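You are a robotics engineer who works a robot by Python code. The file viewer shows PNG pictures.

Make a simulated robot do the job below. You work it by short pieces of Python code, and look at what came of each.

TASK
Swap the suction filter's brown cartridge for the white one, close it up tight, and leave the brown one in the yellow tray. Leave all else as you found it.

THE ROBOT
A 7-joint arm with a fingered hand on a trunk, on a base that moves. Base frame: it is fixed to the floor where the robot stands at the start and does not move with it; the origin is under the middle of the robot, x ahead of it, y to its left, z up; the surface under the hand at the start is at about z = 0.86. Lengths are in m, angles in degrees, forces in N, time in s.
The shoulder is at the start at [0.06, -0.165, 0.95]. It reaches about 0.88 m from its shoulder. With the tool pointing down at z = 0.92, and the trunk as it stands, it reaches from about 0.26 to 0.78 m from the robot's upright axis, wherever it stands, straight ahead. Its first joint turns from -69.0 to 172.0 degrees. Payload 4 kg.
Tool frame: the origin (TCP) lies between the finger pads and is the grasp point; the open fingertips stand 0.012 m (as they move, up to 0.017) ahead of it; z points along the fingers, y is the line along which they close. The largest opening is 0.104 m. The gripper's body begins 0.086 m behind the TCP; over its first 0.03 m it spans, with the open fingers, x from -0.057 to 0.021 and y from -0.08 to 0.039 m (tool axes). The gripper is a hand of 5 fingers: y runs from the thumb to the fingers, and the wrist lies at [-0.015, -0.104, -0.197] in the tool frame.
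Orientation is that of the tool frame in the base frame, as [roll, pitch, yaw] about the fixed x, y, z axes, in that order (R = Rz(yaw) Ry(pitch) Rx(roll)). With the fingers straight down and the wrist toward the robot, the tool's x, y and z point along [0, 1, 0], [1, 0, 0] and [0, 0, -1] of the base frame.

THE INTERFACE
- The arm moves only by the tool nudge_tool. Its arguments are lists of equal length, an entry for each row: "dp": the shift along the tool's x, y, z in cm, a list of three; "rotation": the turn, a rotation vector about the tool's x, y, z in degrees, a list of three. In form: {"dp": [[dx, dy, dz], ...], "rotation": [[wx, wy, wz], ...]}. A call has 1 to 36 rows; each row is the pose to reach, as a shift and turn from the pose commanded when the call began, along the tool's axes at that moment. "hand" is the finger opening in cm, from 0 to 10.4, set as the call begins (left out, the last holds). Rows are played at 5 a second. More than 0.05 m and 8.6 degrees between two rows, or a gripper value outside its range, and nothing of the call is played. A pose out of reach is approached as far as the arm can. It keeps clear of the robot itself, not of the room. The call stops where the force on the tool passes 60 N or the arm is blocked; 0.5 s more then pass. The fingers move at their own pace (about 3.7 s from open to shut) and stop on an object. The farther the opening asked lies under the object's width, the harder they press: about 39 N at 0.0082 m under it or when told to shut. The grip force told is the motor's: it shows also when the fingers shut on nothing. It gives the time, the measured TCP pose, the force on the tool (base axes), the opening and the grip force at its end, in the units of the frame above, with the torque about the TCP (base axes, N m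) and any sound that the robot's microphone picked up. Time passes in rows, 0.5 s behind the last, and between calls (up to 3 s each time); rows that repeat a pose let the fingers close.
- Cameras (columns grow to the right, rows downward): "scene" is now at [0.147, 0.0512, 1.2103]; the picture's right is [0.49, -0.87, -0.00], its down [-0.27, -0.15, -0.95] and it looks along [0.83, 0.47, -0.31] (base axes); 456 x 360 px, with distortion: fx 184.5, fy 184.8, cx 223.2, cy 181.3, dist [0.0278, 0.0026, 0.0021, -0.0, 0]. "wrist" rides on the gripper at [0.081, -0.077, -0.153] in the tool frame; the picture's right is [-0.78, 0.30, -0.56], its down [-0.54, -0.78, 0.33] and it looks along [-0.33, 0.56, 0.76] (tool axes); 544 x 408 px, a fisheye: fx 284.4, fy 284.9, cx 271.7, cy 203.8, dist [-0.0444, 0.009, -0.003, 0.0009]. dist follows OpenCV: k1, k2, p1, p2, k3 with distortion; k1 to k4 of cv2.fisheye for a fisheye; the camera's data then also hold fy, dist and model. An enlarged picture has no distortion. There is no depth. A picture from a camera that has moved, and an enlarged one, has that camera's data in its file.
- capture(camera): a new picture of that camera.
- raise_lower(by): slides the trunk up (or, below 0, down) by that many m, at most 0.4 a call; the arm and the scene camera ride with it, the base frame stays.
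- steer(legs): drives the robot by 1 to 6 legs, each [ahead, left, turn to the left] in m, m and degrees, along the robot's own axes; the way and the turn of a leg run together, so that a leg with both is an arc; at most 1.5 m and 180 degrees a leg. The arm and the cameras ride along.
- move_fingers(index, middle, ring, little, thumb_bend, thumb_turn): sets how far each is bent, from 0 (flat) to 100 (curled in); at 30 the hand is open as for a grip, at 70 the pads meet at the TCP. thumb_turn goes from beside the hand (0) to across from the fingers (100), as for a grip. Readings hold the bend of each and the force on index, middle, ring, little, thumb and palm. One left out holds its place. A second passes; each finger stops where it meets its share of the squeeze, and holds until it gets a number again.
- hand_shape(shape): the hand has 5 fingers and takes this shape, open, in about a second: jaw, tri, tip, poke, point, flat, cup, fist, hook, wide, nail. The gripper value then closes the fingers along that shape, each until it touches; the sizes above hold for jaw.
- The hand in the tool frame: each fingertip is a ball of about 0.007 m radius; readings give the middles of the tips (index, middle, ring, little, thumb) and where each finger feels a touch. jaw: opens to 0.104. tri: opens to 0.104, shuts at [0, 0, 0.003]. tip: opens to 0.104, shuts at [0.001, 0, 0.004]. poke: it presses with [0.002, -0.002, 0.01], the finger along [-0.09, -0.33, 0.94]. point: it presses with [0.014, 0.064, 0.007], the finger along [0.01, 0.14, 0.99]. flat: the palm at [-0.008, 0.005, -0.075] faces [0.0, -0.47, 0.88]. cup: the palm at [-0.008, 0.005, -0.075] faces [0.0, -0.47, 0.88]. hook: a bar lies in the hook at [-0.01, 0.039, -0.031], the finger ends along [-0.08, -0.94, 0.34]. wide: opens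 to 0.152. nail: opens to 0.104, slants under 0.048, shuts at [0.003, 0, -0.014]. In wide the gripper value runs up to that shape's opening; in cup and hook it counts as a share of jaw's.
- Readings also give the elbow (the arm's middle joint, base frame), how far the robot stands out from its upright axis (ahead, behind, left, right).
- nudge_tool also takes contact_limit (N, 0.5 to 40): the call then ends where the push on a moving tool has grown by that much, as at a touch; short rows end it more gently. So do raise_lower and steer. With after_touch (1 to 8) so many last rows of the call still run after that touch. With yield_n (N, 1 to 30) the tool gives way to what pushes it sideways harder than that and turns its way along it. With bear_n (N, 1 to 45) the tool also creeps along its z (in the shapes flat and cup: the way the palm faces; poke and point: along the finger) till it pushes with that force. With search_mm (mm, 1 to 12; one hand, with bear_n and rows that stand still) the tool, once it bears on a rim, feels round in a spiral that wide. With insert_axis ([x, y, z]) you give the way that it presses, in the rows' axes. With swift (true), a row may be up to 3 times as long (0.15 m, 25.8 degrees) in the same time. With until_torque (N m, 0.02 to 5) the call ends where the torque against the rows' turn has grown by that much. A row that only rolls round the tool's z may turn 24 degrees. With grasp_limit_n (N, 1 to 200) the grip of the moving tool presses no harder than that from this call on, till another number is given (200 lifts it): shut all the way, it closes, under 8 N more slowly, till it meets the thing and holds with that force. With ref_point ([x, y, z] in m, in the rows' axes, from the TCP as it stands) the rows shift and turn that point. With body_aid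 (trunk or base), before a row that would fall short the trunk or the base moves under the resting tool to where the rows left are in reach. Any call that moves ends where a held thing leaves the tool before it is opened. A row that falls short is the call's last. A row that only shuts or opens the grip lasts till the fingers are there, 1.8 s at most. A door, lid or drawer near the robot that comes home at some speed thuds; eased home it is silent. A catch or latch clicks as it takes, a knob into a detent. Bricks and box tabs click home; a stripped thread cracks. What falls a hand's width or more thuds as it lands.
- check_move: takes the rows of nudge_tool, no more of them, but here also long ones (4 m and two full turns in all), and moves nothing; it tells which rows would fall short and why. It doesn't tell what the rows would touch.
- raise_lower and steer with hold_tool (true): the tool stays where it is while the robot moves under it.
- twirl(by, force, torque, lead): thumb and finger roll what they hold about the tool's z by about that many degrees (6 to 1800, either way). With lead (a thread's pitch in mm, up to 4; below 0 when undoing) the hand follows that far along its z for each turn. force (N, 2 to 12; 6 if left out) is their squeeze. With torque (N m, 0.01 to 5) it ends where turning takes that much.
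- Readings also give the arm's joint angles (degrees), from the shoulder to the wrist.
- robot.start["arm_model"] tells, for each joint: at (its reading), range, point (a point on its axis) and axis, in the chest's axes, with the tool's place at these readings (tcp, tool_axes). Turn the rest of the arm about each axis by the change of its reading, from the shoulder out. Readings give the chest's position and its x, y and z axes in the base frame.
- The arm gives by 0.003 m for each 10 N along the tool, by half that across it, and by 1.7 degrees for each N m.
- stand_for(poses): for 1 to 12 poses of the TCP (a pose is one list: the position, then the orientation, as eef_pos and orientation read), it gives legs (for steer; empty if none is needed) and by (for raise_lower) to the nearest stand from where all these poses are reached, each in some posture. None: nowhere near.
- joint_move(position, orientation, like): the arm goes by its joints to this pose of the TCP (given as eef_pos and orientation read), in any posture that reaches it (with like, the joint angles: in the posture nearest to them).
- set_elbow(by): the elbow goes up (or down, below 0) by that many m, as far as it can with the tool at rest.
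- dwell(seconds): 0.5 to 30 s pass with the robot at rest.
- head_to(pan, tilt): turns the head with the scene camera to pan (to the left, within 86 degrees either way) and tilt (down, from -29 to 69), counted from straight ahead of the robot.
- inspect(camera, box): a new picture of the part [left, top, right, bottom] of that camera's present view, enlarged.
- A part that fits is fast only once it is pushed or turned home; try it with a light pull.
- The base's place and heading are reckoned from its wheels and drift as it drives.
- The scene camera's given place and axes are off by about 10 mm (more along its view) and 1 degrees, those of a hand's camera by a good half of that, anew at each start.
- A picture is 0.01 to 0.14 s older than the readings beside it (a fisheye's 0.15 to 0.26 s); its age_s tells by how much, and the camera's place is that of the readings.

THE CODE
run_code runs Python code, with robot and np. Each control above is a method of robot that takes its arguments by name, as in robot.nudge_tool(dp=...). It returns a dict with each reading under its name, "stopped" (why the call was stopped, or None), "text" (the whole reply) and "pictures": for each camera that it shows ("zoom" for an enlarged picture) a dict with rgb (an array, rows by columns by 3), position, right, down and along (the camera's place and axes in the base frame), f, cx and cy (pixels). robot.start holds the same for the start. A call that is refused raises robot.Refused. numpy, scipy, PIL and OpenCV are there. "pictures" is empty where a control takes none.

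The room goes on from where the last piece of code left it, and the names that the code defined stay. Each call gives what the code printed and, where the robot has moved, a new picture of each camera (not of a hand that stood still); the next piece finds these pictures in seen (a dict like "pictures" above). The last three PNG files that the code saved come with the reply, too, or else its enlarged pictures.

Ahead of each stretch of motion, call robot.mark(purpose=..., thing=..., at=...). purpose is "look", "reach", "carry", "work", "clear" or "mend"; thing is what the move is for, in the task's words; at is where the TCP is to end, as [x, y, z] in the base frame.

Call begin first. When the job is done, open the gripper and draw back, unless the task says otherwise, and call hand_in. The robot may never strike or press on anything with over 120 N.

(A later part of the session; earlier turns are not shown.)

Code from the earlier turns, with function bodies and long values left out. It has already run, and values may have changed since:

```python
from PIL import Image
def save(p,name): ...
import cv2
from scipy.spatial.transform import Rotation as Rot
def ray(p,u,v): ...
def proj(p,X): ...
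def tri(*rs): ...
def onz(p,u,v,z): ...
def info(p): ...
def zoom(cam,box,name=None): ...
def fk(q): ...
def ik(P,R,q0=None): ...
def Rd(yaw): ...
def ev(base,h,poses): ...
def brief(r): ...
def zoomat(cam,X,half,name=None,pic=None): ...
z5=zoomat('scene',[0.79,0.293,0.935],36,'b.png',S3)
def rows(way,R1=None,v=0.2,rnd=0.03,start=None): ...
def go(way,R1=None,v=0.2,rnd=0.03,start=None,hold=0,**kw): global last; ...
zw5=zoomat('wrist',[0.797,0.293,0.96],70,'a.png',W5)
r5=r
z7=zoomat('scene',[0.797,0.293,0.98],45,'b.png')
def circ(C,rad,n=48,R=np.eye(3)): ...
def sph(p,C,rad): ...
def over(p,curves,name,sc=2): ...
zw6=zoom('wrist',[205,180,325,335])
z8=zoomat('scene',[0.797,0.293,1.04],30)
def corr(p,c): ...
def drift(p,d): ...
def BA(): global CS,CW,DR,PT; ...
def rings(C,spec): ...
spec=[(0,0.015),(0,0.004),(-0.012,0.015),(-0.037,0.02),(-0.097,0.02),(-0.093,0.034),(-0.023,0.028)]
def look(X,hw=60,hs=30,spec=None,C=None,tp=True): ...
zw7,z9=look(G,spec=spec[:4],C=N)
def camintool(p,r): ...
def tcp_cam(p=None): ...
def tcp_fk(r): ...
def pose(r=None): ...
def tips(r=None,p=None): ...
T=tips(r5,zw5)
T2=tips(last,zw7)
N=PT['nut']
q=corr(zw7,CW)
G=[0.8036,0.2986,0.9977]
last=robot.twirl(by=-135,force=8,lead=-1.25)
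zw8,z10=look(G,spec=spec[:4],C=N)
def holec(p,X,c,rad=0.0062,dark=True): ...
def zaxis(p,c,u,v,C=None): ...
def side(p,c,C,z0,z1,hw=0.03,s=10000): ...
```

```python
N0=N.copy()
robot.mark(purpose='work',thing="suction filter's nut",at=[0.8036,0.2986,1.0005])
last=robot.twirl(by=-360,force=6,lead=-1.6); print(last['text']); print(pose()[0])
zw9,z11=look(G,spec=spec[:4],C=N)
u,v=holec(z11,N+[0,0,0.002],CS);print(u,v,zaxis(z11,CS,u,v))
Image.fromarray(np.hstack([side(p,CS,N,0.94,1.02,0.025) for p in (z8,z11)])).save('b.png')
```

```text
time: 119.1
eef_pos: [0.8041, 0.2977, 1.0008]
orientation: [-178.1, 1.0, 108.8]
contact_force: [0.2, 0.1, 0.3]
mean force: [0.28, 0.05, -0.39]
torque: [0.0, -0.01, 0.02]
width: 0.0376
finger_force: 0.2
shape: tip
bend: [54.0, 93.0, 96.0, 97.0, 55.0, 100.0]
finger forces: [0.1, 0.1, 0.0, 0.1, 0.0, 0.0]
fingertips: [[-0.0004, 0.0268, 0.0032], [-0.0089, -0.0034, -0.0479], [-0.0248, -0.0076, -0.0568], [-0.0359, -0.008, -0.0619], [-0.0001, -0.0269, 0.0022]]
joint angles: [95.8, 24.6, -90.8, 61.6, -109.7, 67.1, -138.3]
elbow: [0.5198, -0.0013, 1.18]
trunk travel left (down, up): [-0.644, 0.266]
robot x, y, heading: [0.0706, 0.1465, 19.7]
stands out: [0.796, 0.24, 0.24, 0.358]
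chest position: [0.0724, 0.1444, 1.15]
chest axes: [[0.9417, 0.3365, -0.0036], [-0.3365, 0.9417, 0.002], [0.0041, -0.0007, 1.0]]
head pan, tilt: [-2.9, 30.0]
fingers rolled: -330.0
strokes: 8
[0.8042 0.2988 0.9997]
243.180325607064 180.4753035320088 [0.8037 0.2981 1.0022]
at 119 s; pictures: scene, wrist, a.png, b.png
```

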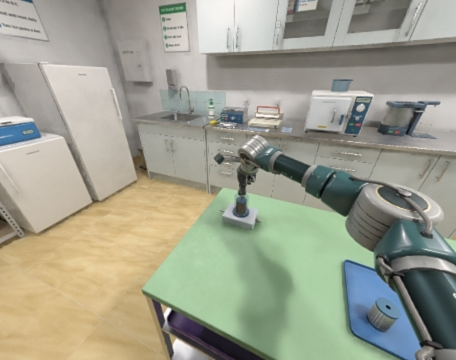

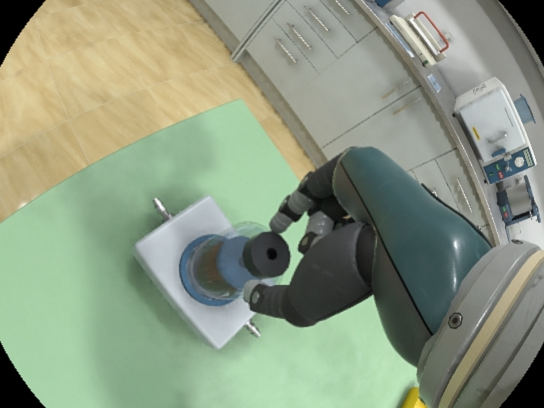

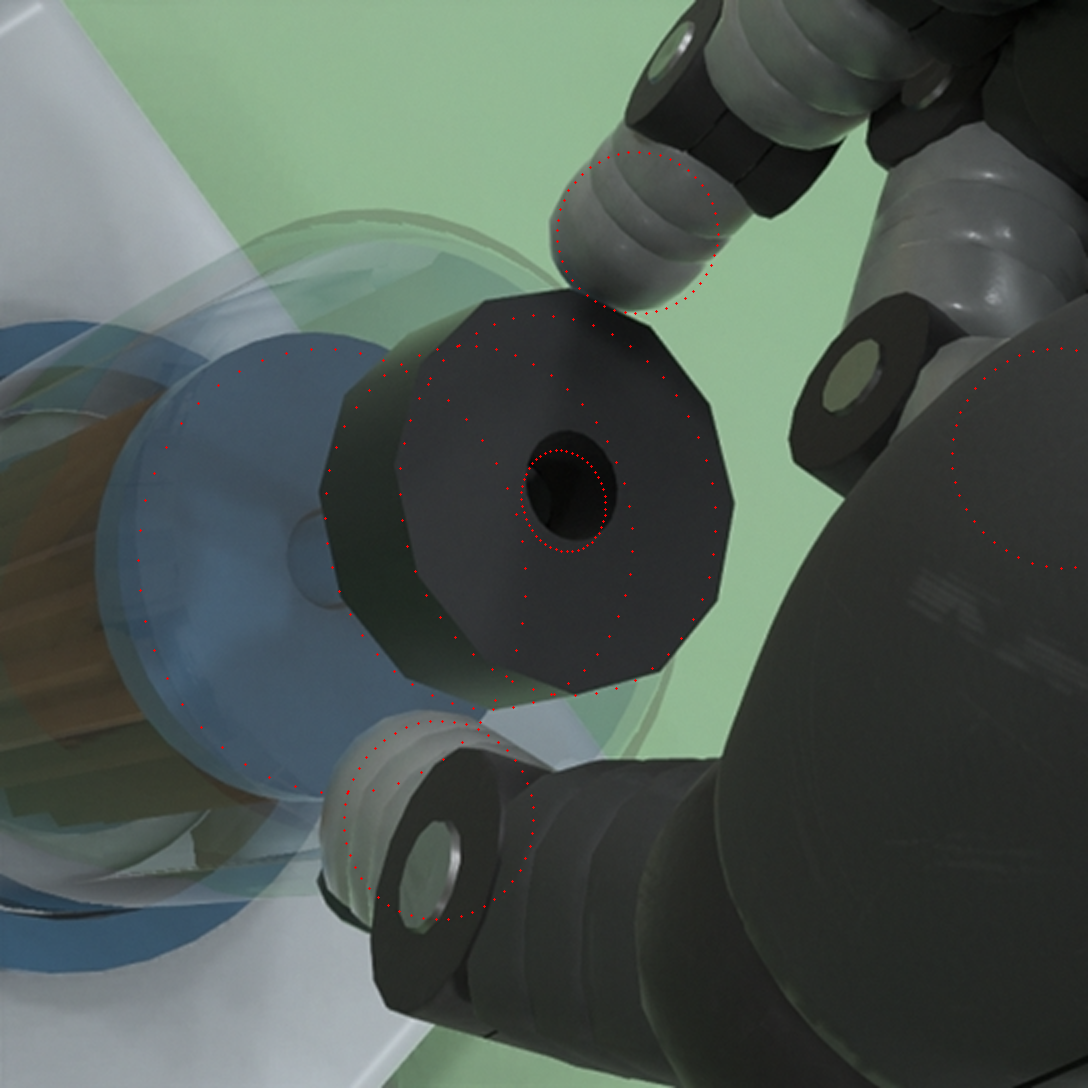

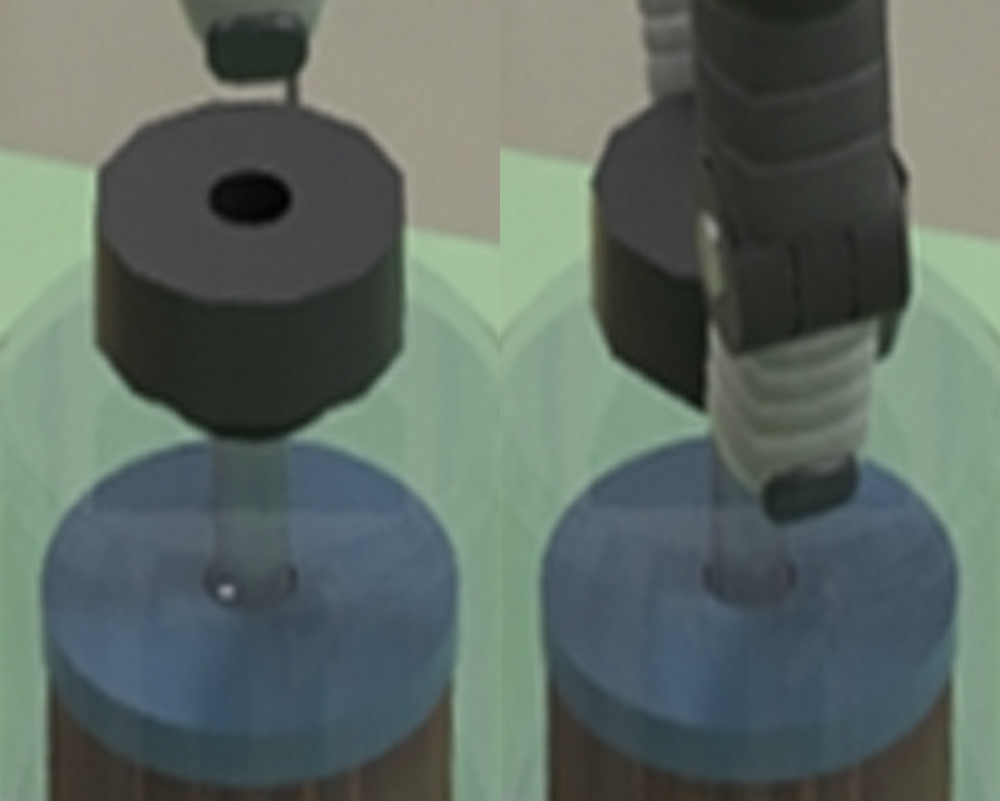

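```python
def nud(dp,ro=None,quiet=False,**kw):
    global last
    ro=ro if ro is not None else [[0,0,0]]*len(dp)
    last=robot.nudge_tool(dp=np.array(dp,float).tolist(),rotation=np.array(ro,float).tolist(),**kw)
    if not quiet: b2()
    return last
def b2(r=None):
    r=r or last
    print(r['time'],r['stopped'],'P',pose()[0],r['orientation'],'F',r.get('mean force',r['contact_force']),'T',r['torque'],'w',r['width'],r['finger forces'],{k:v for k,v in r.items() if 'sound' in k or 'heard' in k})
def intool(p,X):
    P,R=tcp_cam(p);return R.T@(X-P)
robot.mark(purpose='work',thing="suction filter's nut",at=[0.8036,0.2986,0.9995])
r=go([[0.8036,0.2986,0.9993]],Rd(48),hand=4.0)
zw10,z12=look(G,spec=spec[:3],C=N+[0,0,0.0016])
u,v=holec(z12,N+[0,0,0.002],CS);Xn=zaxis(z12,CS,u,v);print(Xn,pose()[0])
u,v=holec(zw10,N+[0,0,0.0016],CW);print(u,v,intool(zw10,onz(corr(zw10,CW),u,v,1.0016)))
```

```text
{'stopped': None, 'time': 122.0, 'eef_pos': [0.804, 0.2974, 1.0009], 'orientation': [179.5, 0.0, 48.1], 'contact_force': [0.5, -0.2, 0.1], 'torque': [0.01, 0.0, 0.02], 'width': 0.0384, 'finger_force': 0.0, 'finger forces': [0.1, 0.1, 0.0, 0.0, 0.0, 0.0], 'joint angles': [97.0, 5.2, -97.1, 38.9, -118.3, 94.0, -86.8]}
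[0.8037 0.2985 1.0021] [0.8049 0.2979 1.001 ]
281.3401726815271 238.00421895053304 [ 0.0004  0.0004 -0.0006]
at 122 s; pictures: scene, wrist, a.png, b.png
```

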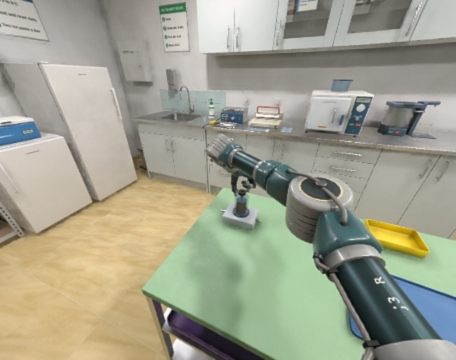

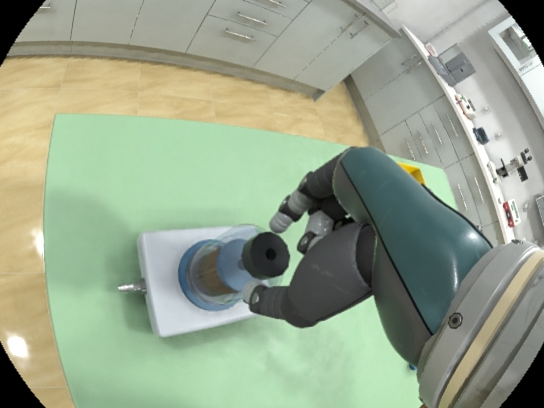

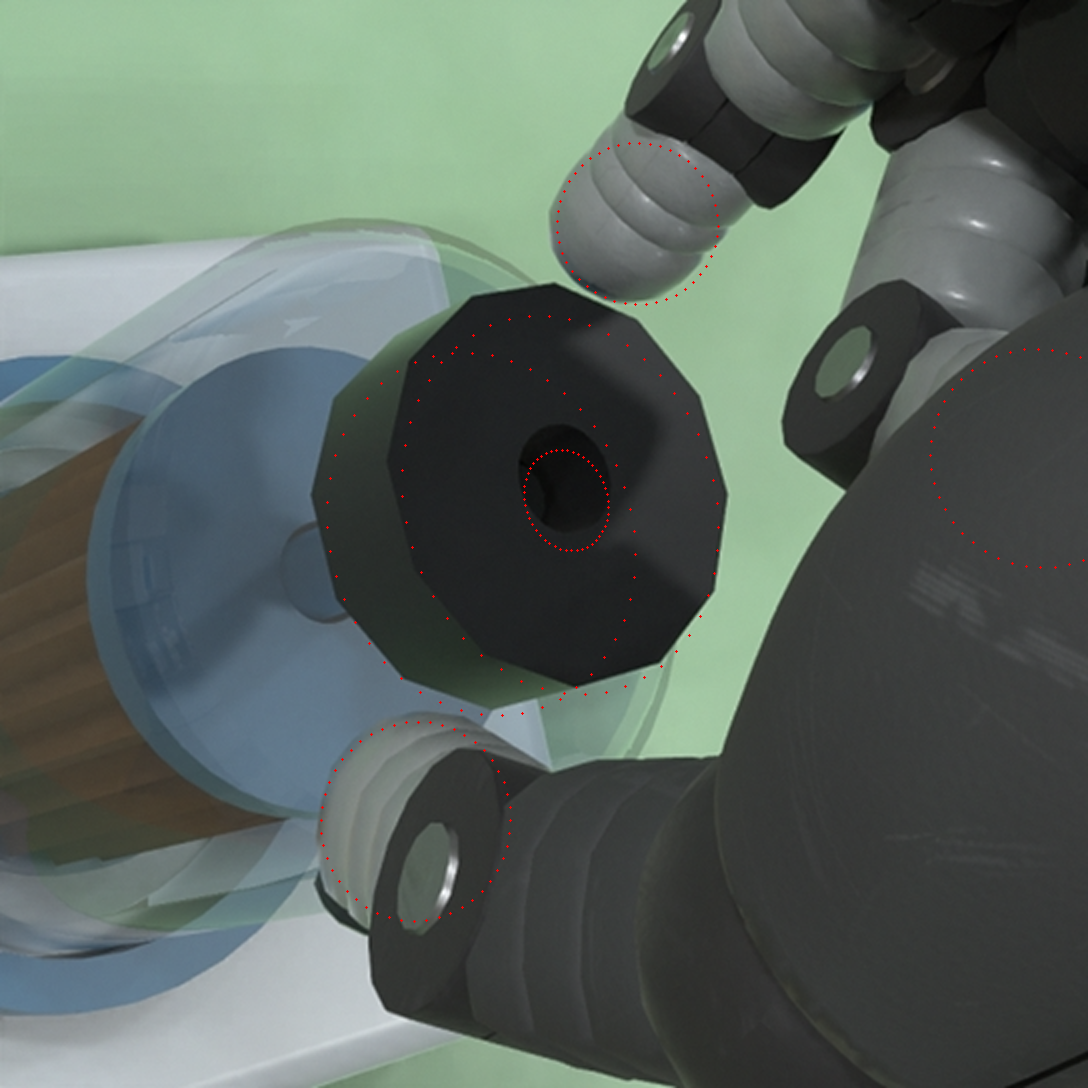

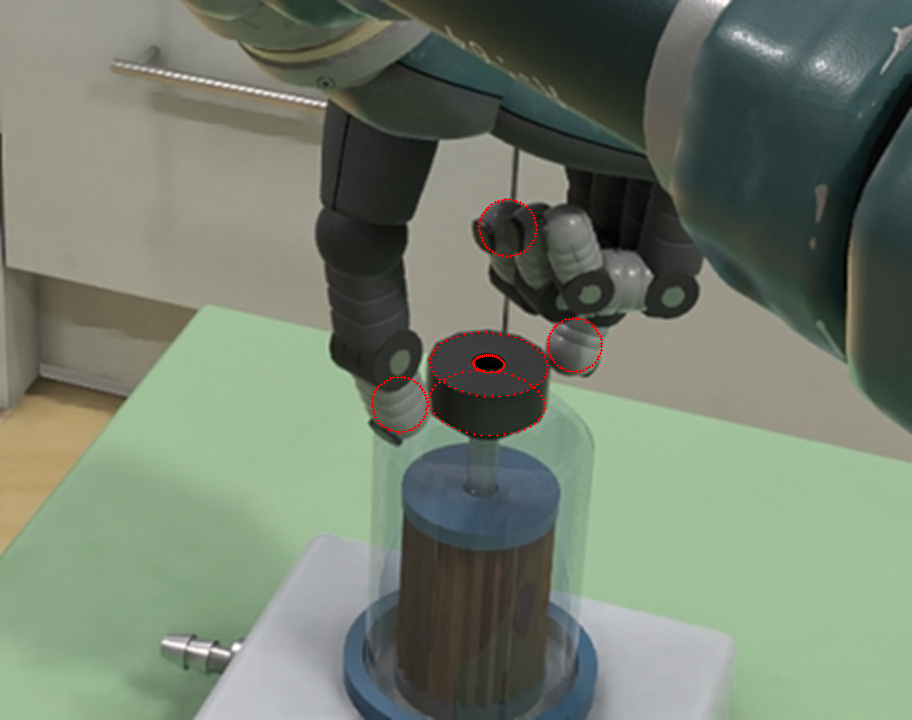

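```python
U=np.array([0.1,0.3,0.52,0.74,0.92,1.0])
def pinch(f=8,dz=0,w=2.3): return nud([[0,0,dz]],hand=w,grasp_limit_n=f)
def turn(a,dz,hold=0,**kw):
    u=np.r_[U,[1]*hold]
    return nud([[0,0,dz*x] for x in u],[[0,0,a*x] for x in u],**kw)
def back(a,dz,dxy=(0,0)):
    u=np.r_[0,0.03,0.2,0.45,0.7,0.9,1]
    return nud([[dxy[0]*x,dxy[1]*x,dz*min(1,x*3+0.5)] for x in u],[[0,0,a*x] for x in u],hand=4.0)
r=pinch(8,0.06);print(r['text'])
r=turn(-80,-0.13);print(r['text'])
zw11,z13=look(G,spec=spec[:3],C=N+[0,0,0.002])
```

```text
123.4 None P [0.8048 0.2976 1.0004] [179.6, 0.0, 48.1] F [0.6, -0.5, -0.5] T [-0.04, 0.0, 0.0] w 0.0279 [7.3, 0.0, 0.1, 0.1, 6.0, 0.1] {}
time: 123.4
eef_pos: [0.8035, 0.2975, 0.9993]
orientation: [179.6, 0.0, 48.1]
contact_force: [0.6, -0.5, -0.5]
torque: [-0.04, 0.0, 0.0]
width: 0.0279
finger_force: 8.4
shape: tip
bend: [60.0, 97.0, 98.0, 100.0, 59.0, 100.0]
finger forces: [7.3, 0.0, 0.1, 0.1, 6.0, 0.1]
fingertips: [[0.0001, 0.0194, 0.0036], [-0.0094, -0.0037, -0.053], [-0.0251, -0.0072, -0.0602], [-0.0346, -0.009, -0.067], [0.0003, -0.0209, 0.0036]]
touch: [[0.0005, 0.0154, 0.0038], -, -, -, [0.0014, -0.016, 0.0027]]
joint angles: [96.9, 5.2, -97.1, 39.1, -118.3, 94.1, -86.6]
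elbow: [0.5006, 0.114, 1.189]
joints allow a turn about the tool's z of: [10.0, -80.0]
trunk travel left (down, up): [-0.644, 0.266]
robot x, y, heading: [0.0706, 0.1465, 19.7]
stands out: [0.782, 0.24, 0.24, 0.25]
chest position: [0.0733, 0.1442, 1.1503]
chest axes: [[0.9417, 0.3364, -0.0039], [-0.3364, 0.9417, 0.0016], [0.0042, -0.0002, 1.0]]
head pan, tilt: [-2.9, 30.0]
125.1 None P [0.8038 0.2977 1.0011] [-180.0, 0.6, 128.2] F [2.2, 0.4, -1.7] T [0.01, -0.06, -0.03] w 0.0259 [7.4, 0.0, 0.1, 0.0, 5.6, 0.0] {}
time: 125.1
eef_pos: [0.8051, 0.298, 1.0014]
orientation: [-180.0, 0.6, 128.2]
contact_force: [2.2, 0.4, -1.7]
torque: [0.01, -0.06, -0.03]
width: 0.0259
finger_force: 8.0
shape: tip
bend: [59.0, 100.0, 100.0, 100.0, 60.0, 100.0]
finger forces: [7.4, 0.0, 0.1, 0.0, 5.6, 0.0]
fingertips: [[-0.0002, 0.0209, 0.0047], [-0.0075, -0.0023, -0.0591], [-0.0253, -0.0047, -0.0666], [-0.0368, -0.0047, -0.0709], [0.0003, -0.0209, 0.0036]]
touch: [[-0.0009, 0.0164, 0.0042], -, -, -, [0.0004, -0.0149, 0.0034]]
joint angles: [94.0, 28.1, -87.9, 61.8, -100.0, 59.6, -162.4]
elbow: [0.5186, -0.022, 1.1731]
joints allow a turn about the tool's z of: [90.0, 0.0]
trunk travel left (down, up): [-0.644, 0.266]
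robot x, y, heading: [0.0706, 0.1466, 19.7]
stands out: [0.792, 0.24, 0.24, 0.379]
chest position: [0.0754, 0.1445, 1.1501]
chest axes: [[0.9416, 0.3367, -0.0044], [-0.3367, 0.9416, 0.0023], [0.005, -0.0007, 1.0]]
head pan, tilt: [-2.9, 30.0]
at 125 s; pictures: scene, wrist, a.png, b.png
```

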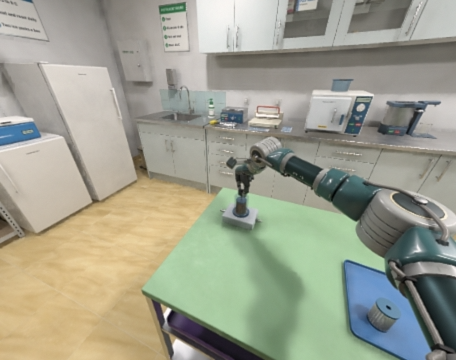

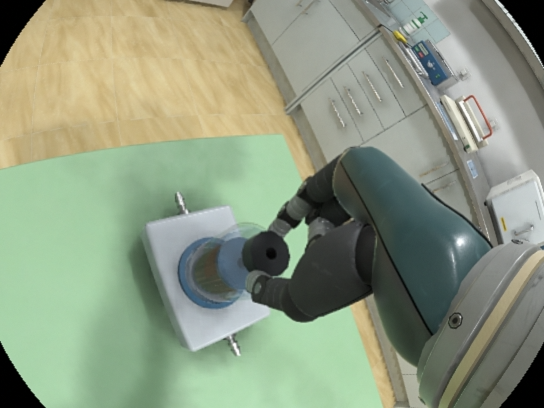

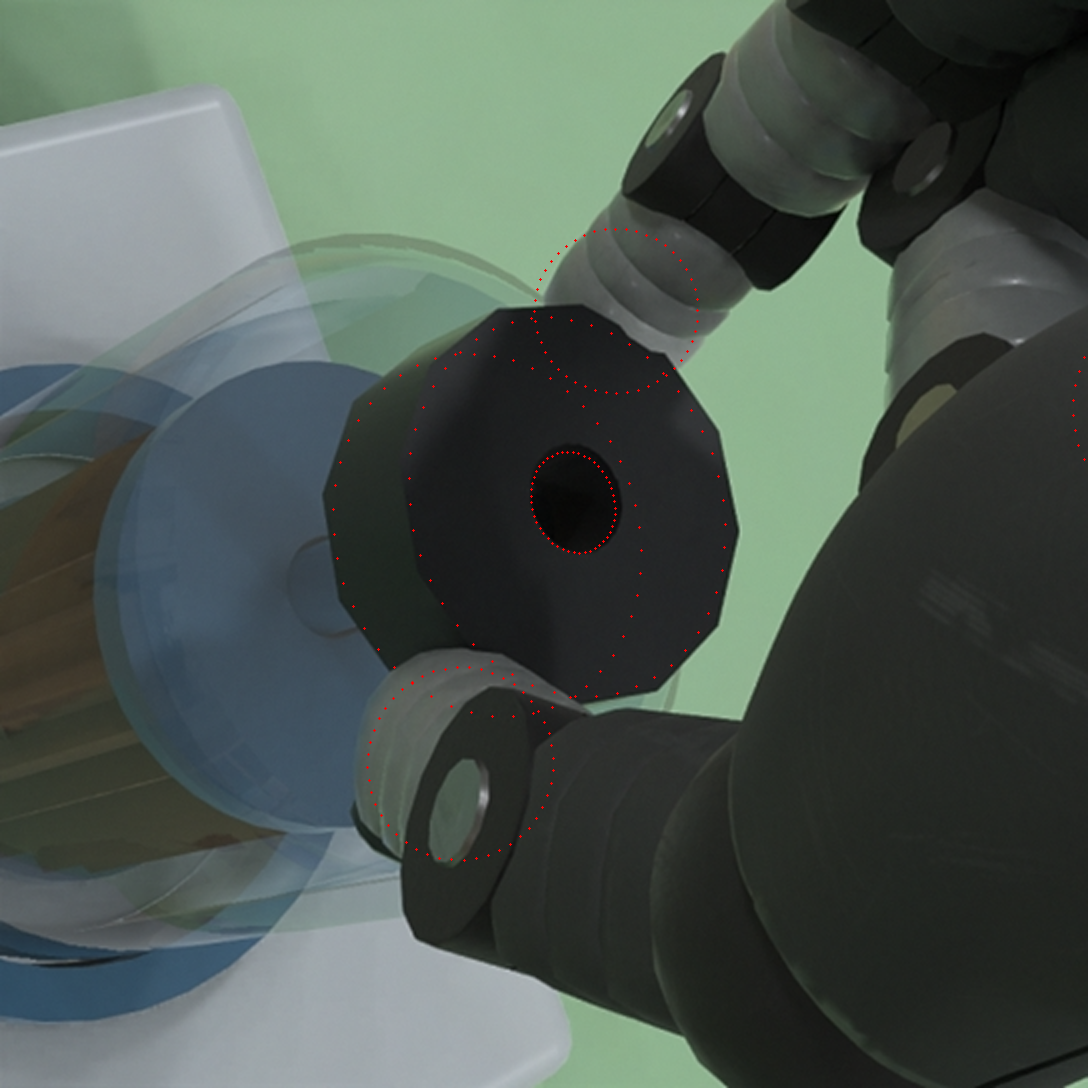

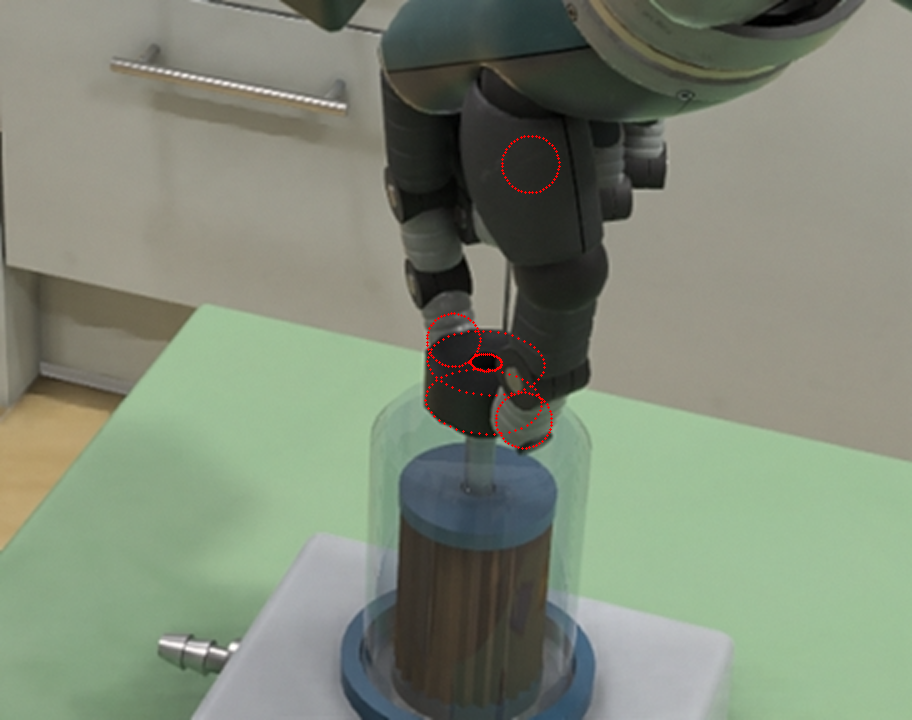

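```python
zn=1.0024; total=545
def nutz(guess):
    p=zoomat('scene',[N[0],N[1],0.9977],30)
    u,v=holec(p,[N[0],N[1],guess],CS,rad=0.0058);return zaxis(p,CS,u,v),p
print(nutz(zn)[0])
robot.mark(purpose='work',thing="suction filter's nut",at=[0.8036,0.2986,1.004])
ext=0.10
for i in range(5):
    back(80,ext);X0,p0=nutz(zn)
    pinch(8)
    ext=0.2
    r=turn(-80,-0.03-ext);total+=80;X1,p1=nutz(zn+0.001)
    print('   total',total,'nut open',X0,'pulled',X1);zn=X0[2]+0.0003
    if r['stopped'] or r['contact_force'][2]>-1.2 or X1[2]-X0[2]>0.0014: break
Image.fromarray(np.hstack([side(p,CS,N,0.94,1.02,0.025) for p in (p0,p1)])).save('b.png')
```

```text
[0.8036 0.299  1.0023]
127.9 None P [0.8052 0.2968 1.0001] [179.7, 0.0, 48.1] F [0.1, 0.2, 0.8] T [0.0, 0.02, -0.04] w 0.038 [0.0, 0.1, 0.0, 0.1, 0.0, 0.1] {}
129.2 None P [0.8051 0.2983 0.9998] [179.9, 0.1, 48.0] F [0.13, -0.17, 0.26] T [0.0, -0.05, -0.03] w 0.0267 [8.0, 0.0, 0.0, 0.0, 7.3, 0.1] {}
131.0 None P [0.8034 0.298  1.0011] [179.9, 0.3, 128.3] F [1.7, 1.9, -2.9] T [0.01, -0.05, 0.0] w 0.0236 [7.9, 0.0, 0.0, 0.1, 5.1, 0.1] {}
   total 625 nut open [0.8037 0.2982 1.0024] pulled [0.8035 0.2992 1.0025]
132.9 None P [0.8045 0.2974 1.0015] [179.7, -0.2, 47.9] F [0.6, 0.6, 0.9] T [-0.05, 0.0, -0.04] w 0.0382 [0.0, 0.1, 0.1, 0.0, 0.1, 0.0] {}
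134.1 None P [0.8053 0.2966 0.9996] [179.6, 0.0, 48.0] F [-0.02, -0.23, 0.02] T [0.0, 0.03, 0.01] w 0.0281 [3.8, 0.1, 0.1, 0.0, 3.8, 0.0] {}
135.8 None P [0.8032 0.2964 1.0009] [179.9, 0.6, 128.3] F [2.4, 0.8, -3.3] T [-0.01, -0.01, -0.05] w 0.0263 [7.1, 0.0, 0.0, 0.0, 5.2, 0.1] {}
   total 705 nut open [0.8037 0.2981 1.0026] pulled [0.8036 0.2988 1.0028]
137.7 None P [0.8047 0.2961 0.9993] [179.8, -0.2, 48.0] F [-0.5, 0.0, 0.5] T [0.0, -0.03, 0.0] w 0.0418 [0.0, 0.0, 0.1, 0.0, 0.0, 0.0] {}
139.3 None P [0.8044 0.2977 0.9999] [179.7, 0.0, 48.0] F [-0.13, 0.06, 0.04] T [-0.01, -0.02, 0.0] w 0.0267 [6.5, 0.0, 0.1, 0.1, 6.6, 0.1] {}
140.9 None P [0.8045 0.2976 1.0009] [179.9, 0.5, 128.0] F [-1.0, 0.5, -3.0] T [-0.02, 0.03, -0.02] w 0.0269 [6.5, 0.1, 0.0, 0.0, 7.0, 0.0] {}
   total 785 nut open [0.8037 0.2983 1.0029] pulled [0.8036 0.2989 1.0031]
142.7 None P [0.8053 0.2976 1.001 ] [179.5, -0.2, 48.2] F [-0.4, 0.6, -0.6] T [-0.02, -0.03, 0.0] w 0.0405 [0.0, 0.0, 0.0, 0.0, 0.0, 0.1] {}
144.1 None P [0.8062 0.2973 1.0003] [179.6, -0.1, 48.1] F [-0.1, 0.1, 0.1] T [0.02, -0.04, -0.02] w 0.0301 [6.0, 0.0, 0.1, 0.0, 6.0, 0.0] {}
146.0 None P [0.8057 0.2967 1.0018] [179.8, 0.3, 127.9] F [0.5, 1.5, -1.9] T [0.0, -0.03, -0.01] w 0.0286 [6.5, 0.0, 0.0, 0.0, 5.5, 0.1] {}
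   total 865 nut open [0.8037 0.2983 1.0032] pulled [0.8036 0.299  1.0033]
147.9 None P [0.8032 0.2979 1.0018] [179.6, -0.1, 48.1] F [-0.4, 0.4, 0.0] T [0.0, 0.05, -0.02] w 0.0396 [0.0, 0.1, 0.1, 0.0, 0.1, 0.0] {}
149.5 None P [0.8033 0.2976 1.0017] [179.7, -0.1, 48.1] F [0.41, -0.5, -0.38] T [-0.02, -0.06, 0.0] w 0.0276 [7.8, 0.0, 0.1, 0.1, 6.2, 0.0] {}
151.2 None P [0.8041 0.2974 1.0008] [180.0, 0.5, 128.4] F [2.6, 0.5, -3.8] T [0.07, -0.05, -0.03] w 0.0274 [7.3, 0.0, 0.0, 0.0, 5.7, 0.1] {}
   total 945 nut open [0.8037 0.2983 1.0035] pulled [0.8036 0.2988 1.0037]
at 151 s; pictures: scene, wrist, b.png
```

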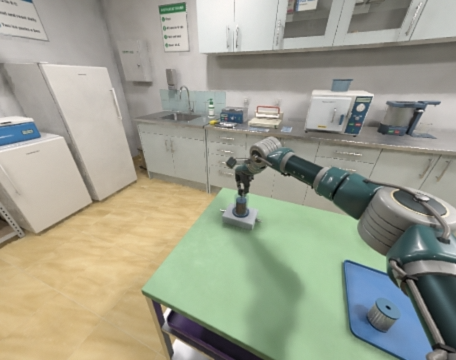

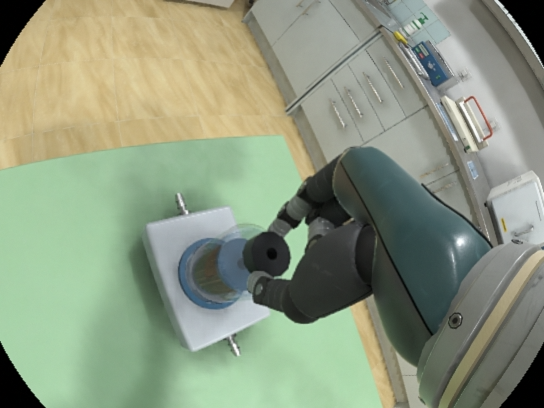

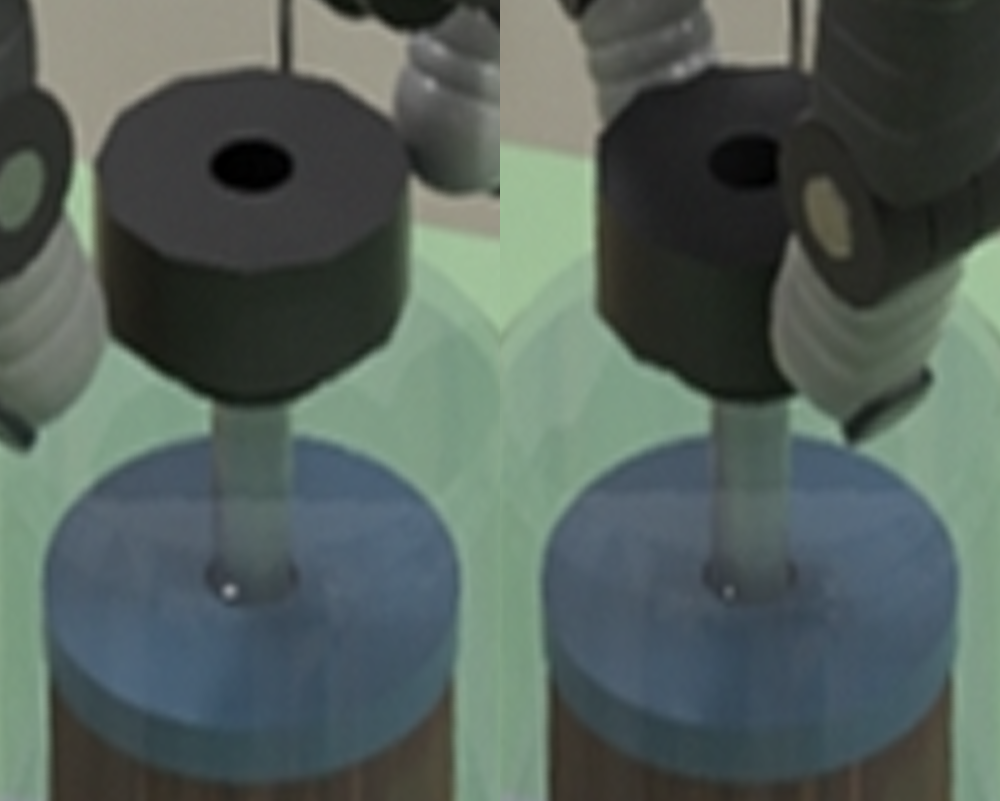

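```python
def unscrew(n):
    global total,zn,p0,p1
    for i in range(n):
        back(80,0.2);X0,p0=nutz(zn)
        pinch(8)
        r=turn(-80,-0.228);total+=80;X1,p1=nutz(zn+0.001)
        print('   total',total,'nut open',X0,'pulled',X1);zn=X0[2]+0.0003
        if r['stopped'] or X1[2]-X0[2]>0.0009 or (r['contact_force'][2]>-1.0): break
    Image.fromarray(np.hstack([side(p,CS,N,0.94,1.02,0.025) for p in (p0,p1)])).save('b.png')
unscrew(8)
```

```text
153.1 None P [0.8044 0.2968 1.0024] [179.7, -0.1, 48.2] F [0.3, 0.1, -0.7] T [-0.01, 0.01, -0.01] w 0.0419 [0.0, 0.0, 0.0, 0.1, 0.0, 0.0] {}
154.5 None P [0.8049 0.2976 1.0007] [179.8, 0.0, 48.1] F [-0.38, -0.31, 0.03] T [0.02, 0.0, -0.03] w 0.028 [7.2, 0.0, 0.1, 0.0, 7.3, 0.1] {}
156.1 None P [0.8049 0.2978 1.0018] [-180.0, 0.6, 128.3] F [2.4, -0.8, -2.9] T [0.01, -0.02, -0.03] w 0.0272 [7.5, 0.0, 0.0, 0.1, 6.6, 0.0] {}
   total 1025 nut open [0.8037 0.2983 1.0037] pulled [0.8036 0.2987 1.0039]
158.0 None P [0.8054 0.2968 1.0024] [179.8, -0.2, 47.9] F [0.8, 0.0, 0.8] T [-0.01, -0.02, 0.01] w 0.0387 [0.1, 0.1, 0.1, 0.0, 0.0, 0.1] {}
159.4 None P [0.8061 0.2957 1.0016] [179.8, -0.1, 48.2] F [0.13, 0.0, 0.19] T [0.01, 0.04, 0.02] w 0.0283 [7.5, 0.0, 0.1, 0.0, 6.8, 0.0] {}
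161.0 None P [0.8046 0.2978 1.0012] [179.7, 0.2, 128.2] F [0.6, 1.4, -2.7] T [0.0, 0.04, -0.03] w 0.0276 [7.0, 0.0, 0.0, 0.0, 5.5, 0.1] {}
   total 1105 nut open [0.8037 0.2983 1.004 ] pulled [0.8036 0.299  1.0042]
162.9 None P [0.8042 0.2964 1.0025] [179.8, -0.2, 47.9] F [-0.2, 0.0, 0.1] T [0.0, 0.0, -0.02] w 0.0392 [0.0, 0.0, 0.1, 0.0, 0.0, 0.1] {}
164.3 None P [0.8039 0.2965 1.0022] [179.7, -0.1, 48.0] F [0.31, -0.38, -0.09] T [-0.01, -0.01, 0.0] w 0.0258 [7.1, 0.0, 0.0, 0.1, 6.6, 0.0] {}
165.9 None P [0.8044 0.2967 1.0024] [179.8, 0.7, 128.1] F [2.8, 0.3, -3.5] T [-0.02, -0.08, -0.03] w 0.0265 [8.4, 0.0, 0.0, 0.0, 5.7, 0.0] {}
   total 1185 nut open [0.8037 0.2983 1.0043] pulled [0.8036 0.2989 1.0044]
167.7 None P [0.8041 0.297  1.002 ] [179.7, -0.3, 48.0] F [0.1, 0.5, 0.9] T [0.03, 0.0, 0.01] w 0.0396 [0.0, 0.1, 0.0, 0.0, 0.0, 0.0] {}
169.1 None P [0.8049 0.2954 1.0017] [179.8, -0.2, 48.3] F [-0.29, -0.17, -0.02] T [0.0, -0.02, 0.0] w 0.0274 [6.9, 0.1, 0.1, 0.0, 6.4, 0.0] {}
170.8 None P [0.8048 0.2976 1.0036] [179.8, 0.6, 128.2] F [2.4, 0.7, -4.3] T [-0.02, -0.01, 0.0] w 0.0263 [7.2, 0.0, 0.0, 0.1, 5.3, 0.0] {}
   total 1265 nut open [0.8037 0.2984 1.0045] pulled [0.8036 0.2987 1.0046]
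172.8 None P [0.8047 0.2958 1.0024] [179.6, 0.0, 48.0] F [0.2, -0.6, 0.5] T [-0.02, 0.05, 0.02] w 0.0388 [0.1, 0.0, 0.0, 0.0, 0.0, 0.1] {}
174.1 None P [0.8046 0.297  1.0018] [179.7, 0.0, 47.9] F [0.25, -0.17, -0.12] T [-0.04, 0.03, -0.03] w 0.0285 [7.4, 0.1, 0.1, 0.0, 6.6, 0.0] {}
175.8 None P [0.8056 0.2984 1.0034] [179.6, 0.5, 128.2] F [2.0, 0.3, -3.7] T [-0.02, -0.04, -0.06] w 0.0275 [8.0, 0.0, 0.0, 0.1, 5.5, 0.1] {}
   total 1345 nut open [0.8037 0.2982 1.0048] pulled [0.8037 0.2986 1.005 ]
177.8 None P [0.8028 0.2971 1.0031] [179.8, -0.2, 48.4] F [0.9, 0.3, 0.0] T [0.03, -0.02, -0.01] w 0.0411 [0.0, 0.0, 0.0, 0.1, 0.0, 0.1] {}
179.6 None P [0.8041 0.2963 1.0027] [179.8, -0.1, 47.9] F [0.26, -0.45, 0.19] T [0.02, -0.03, 0.01] w 0.0264 [3.6, 0.0, 0.0, 0.1, 2.6, 0.1] {}
181.5 None P [0.8046 0.2973 1.0029] [179.9, 0.3, 128.1] F [1.4, 0.7, -4.1] T [0.0, 0.0, -0.03] w 0.0268 [6.7, 0.0, 0.0, 0.1, 5.4, 0.0] {}
   total 1425 nut open [0.8037 0.2985 1.005 ] pulled [0.8036 0.2988 1.0052]
183.2 None P [0.8043 0.2968 1.0031] [179.6, 0.1, 48.1] F [0.2, 0.5, 0.7] T [-0.01, 0.03, 0.01] w 0.0397 [0.0, 0.0, 0.0, 0.0, 0.1, 0.0] {}
184.8 None P [0.805  0.2951 1.0032] [179.6, 0.4, 48.3] F [0.16, -0.41, 0.18] T [-0.05, -0.02, -0.01] w 0.0259 [6.9, 0.1, 0.0, 0.0, 6.5, 0.1] {}
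186.5 None P [0.8042 0.2987 1.0054] [179.6, 0.5, 128.3] F [1.0, 0.0, 0.9] T [0.01, -0.01, 0.03] w 0.026 [7.5, 0.0, 0.0, 0.1, 6.5, 0.0] {}
   total 1505 nut open [0.8037 0.2983 1.0053] pulled [0.8037 0.2985 1.0073]
at 187 s; pictures: scene, wrist, b.png
```

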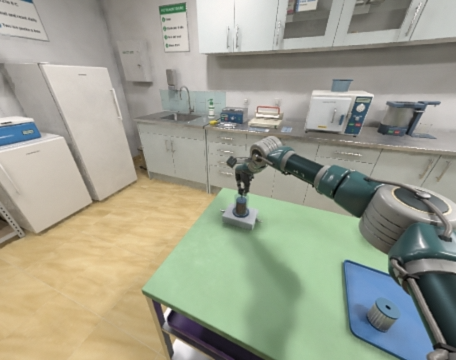

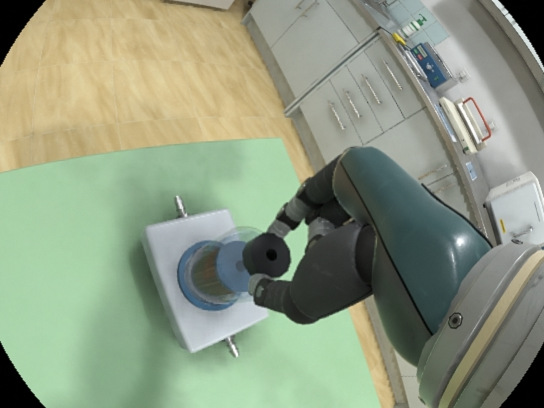

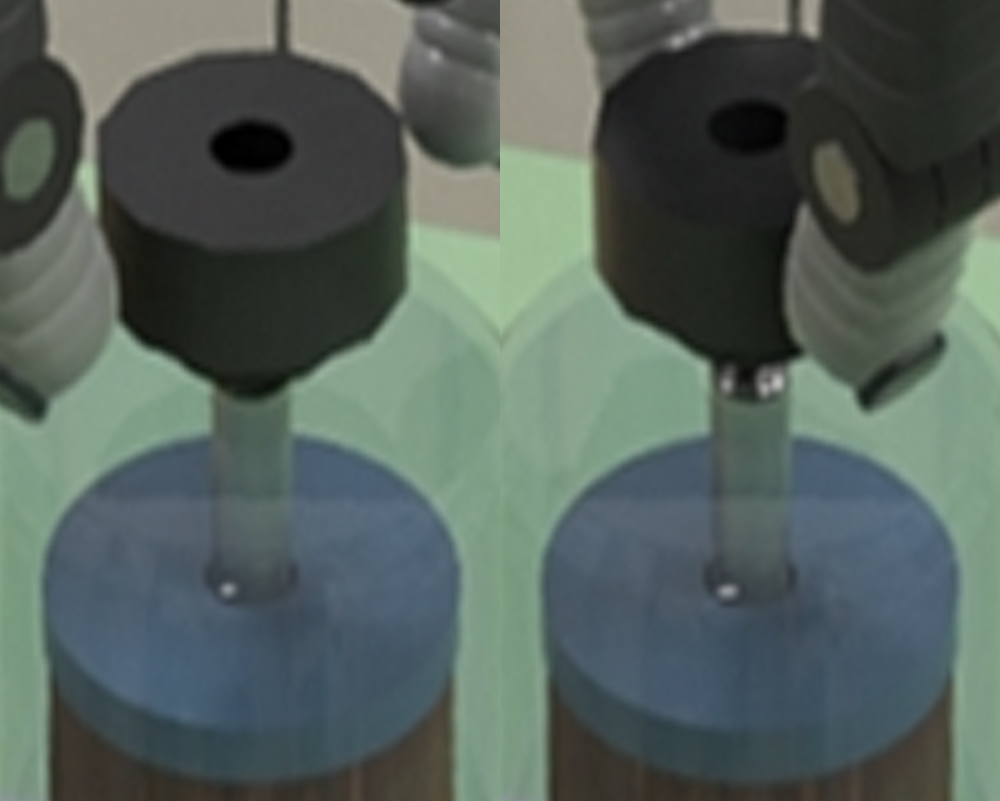

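```python
WB=[207,195,327,315]
nut_ref=zoom('wrist',WB,'c.png');nut_ref_r=last
NP=np.array([0.70,0.17])
robot.mark(purpose='carry',thing="suction filter's nut",at=[NP[0],NP[1],0.878])
P,R=pose()
r=nud([[0,0,-z] for z in (0.2,0.6,1.1,1.7,2.4)])
r=go([[P[0]-0.005,P[1]-0.005,1.045],[NP[0],NP[1],1.02],[NP[0],NP[1],0.895]],Rd(75),v=0.2,rnd=0.06)
zw12,z14=look([NP[0],NP[1],0.89])
z15=zoomat('scene',[N[0],N[1],0.95],30,'c.png')
```

```text
188.1 None P [0.803  0.2975 1.0297] [179.8, 0.2, 128.1] F [0.6, 0.8, -1.1] T [-0.01, -0.02, 0.0] w 0.0248 [7.1, 0.0, 0.0, 0.0, 7.1, 0.0] {}
{'stopped': None, 'time': 190.7, 'eef_pos': [0.7008, 0.1698, 0.8961], 'orientation': [-180.0, 0.3, 74.9], 'contact_force': [-0.2, -1.1, -0.6], 'torque': [0.01, 0.0, 0.0], 'width': 0.0248, 'finger_force': 8.1, 'finger forces': [7.1, 0.0, 0.1, 0.1, 7.1, 0.1], 'joint angles': [92.7, 44.5, -103.1, 100.9, -127.9, 81.8, -82.4]}
at 191 s; pictures: scene, wrist, a.png, b.png, c.png
```

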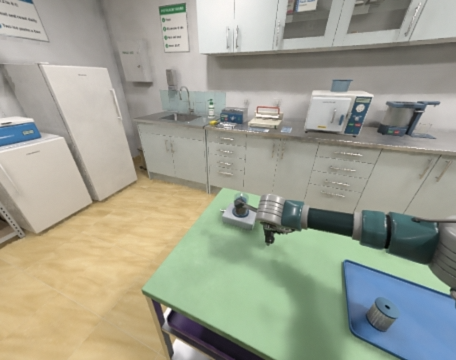

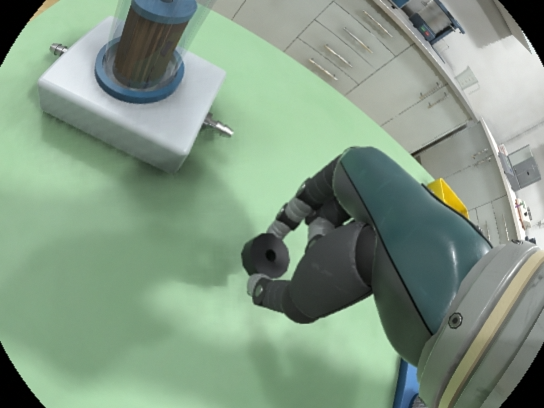

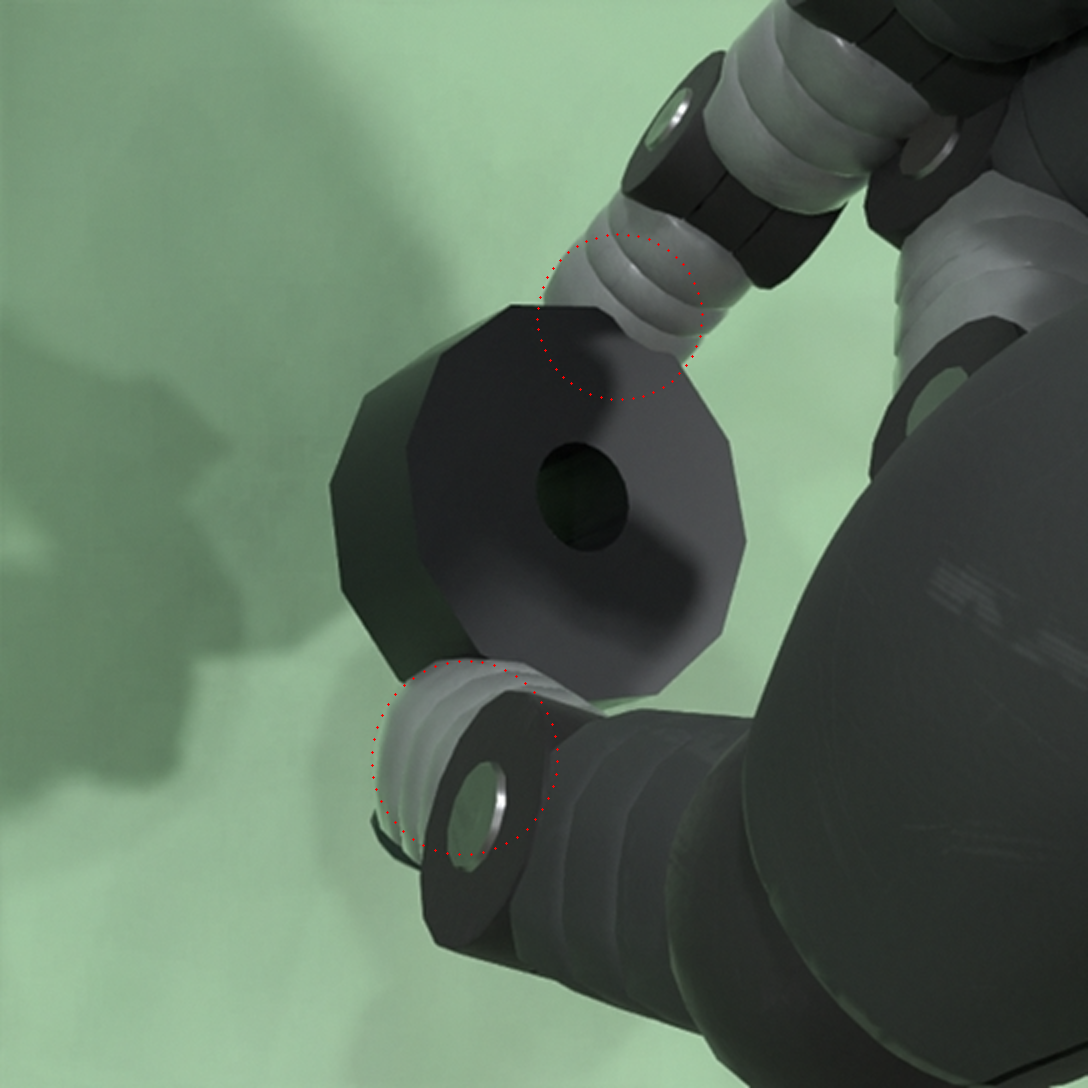

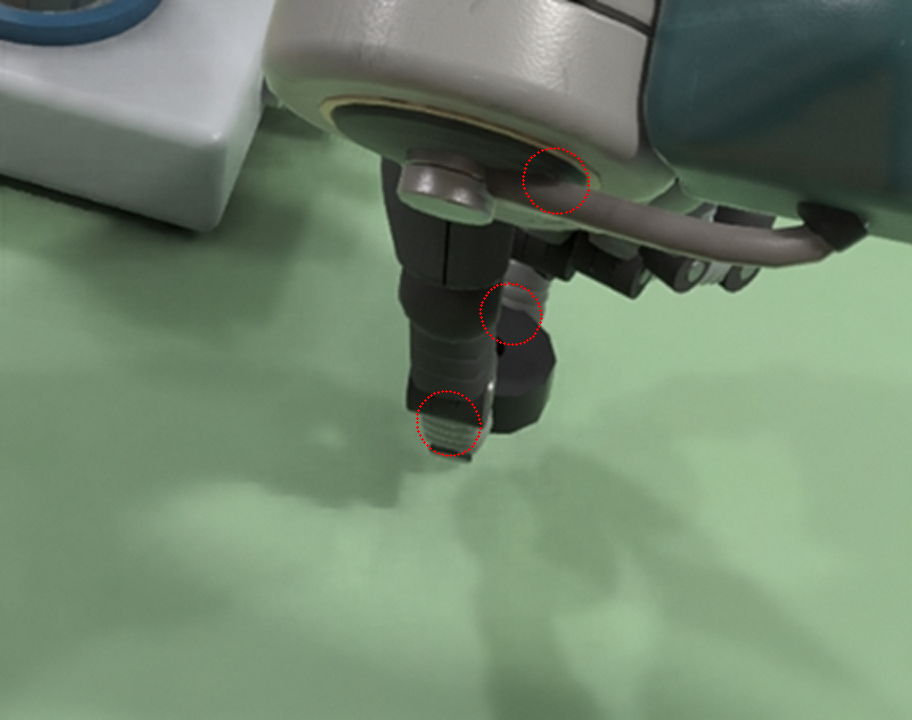

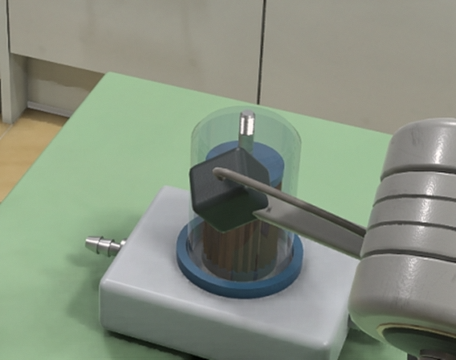

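```python
zw13=zoom('wrist',[30,0,240,180],'c.png')
r=nud([[0,0,z] for z in np.r_[0.4,0.8,np.arange(1.0,2.7,0.15)]],contact_limit=2.5);print(r['text'])
zw12,z14=look(pose()[0])
```

```text
193.6 stopped in row 12: the force on the tool changed by as much as was asked; the commanded pose now lies on the row's line, as far along as the tool got P [0.7013 0.1693 0.8761] [-180.0, 0.3, 74.9] F [1.0, 0.2, 0.2] T [0.0, -0.03, -0.01] w 0.0271 [7.6, 0.0, 0.1, 0.0, 7.5, 0.1] {}
time: 193.6
eef_pos: [0.7005, 0.169, 0.8757]
orientation: [-180.0, 0.3, 74.9]
contact_force: [1.0, 0.2, 0.2]
torque: [0.0, -0.03, -0.01]
width: 0.0271
finger_force: 7.9
shape: tip
bend: [61.0, 100.0, 100.0, 100.0, 58.0, 100.0]
finger forces: [7.6, 0.0, 0.1, 0.0, 7.5, 0.1]
fingertips: [[-0.0001, 0.0182, 0.0041], [-0.0091, -0.0017, -0.0593], [-0.0251, -0.0053, -0.0644], [-0.0369, -0.0046, -0.0707], [-0.0007, -0.022, 0.0031]]
touch: [[-0.0003, 0.0147, 0.0043], -, -, -, [-0.0006, -0.0176, 0.0032]]
joint angles: [90.8, 44.1, -103.8, 100.3, -129.6, 80.5, -81.3]
elbow: [0.5008, -0.1118, 1.1486]
joints allow a turn about the tool's z of: [280.0, -60.0]
trunk travel left (down, up): [-0.645, 0.265]
robot x, y, heading: [0.0706, 0.1465, 19.7]
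stands out: [0.647, 0.24, 0.24, 0.464]
chest position: [0.0726, 0.1435, 1.1503]
chest axes: [[0.9417, 0.3365, -0.0027], [-0.3365, 0.9417, 0.0026], [0.0035, -0.0015, 1.0]]
head pan, tilt: [-2.9, 30.0]
stopped in row 12: the force on the tool changed by as much as was asked; the commanded pose now lies on the row's line, as far along as the tool got
at 194 s; pictures: scene, wrist, c.png, a.png, b.png
```

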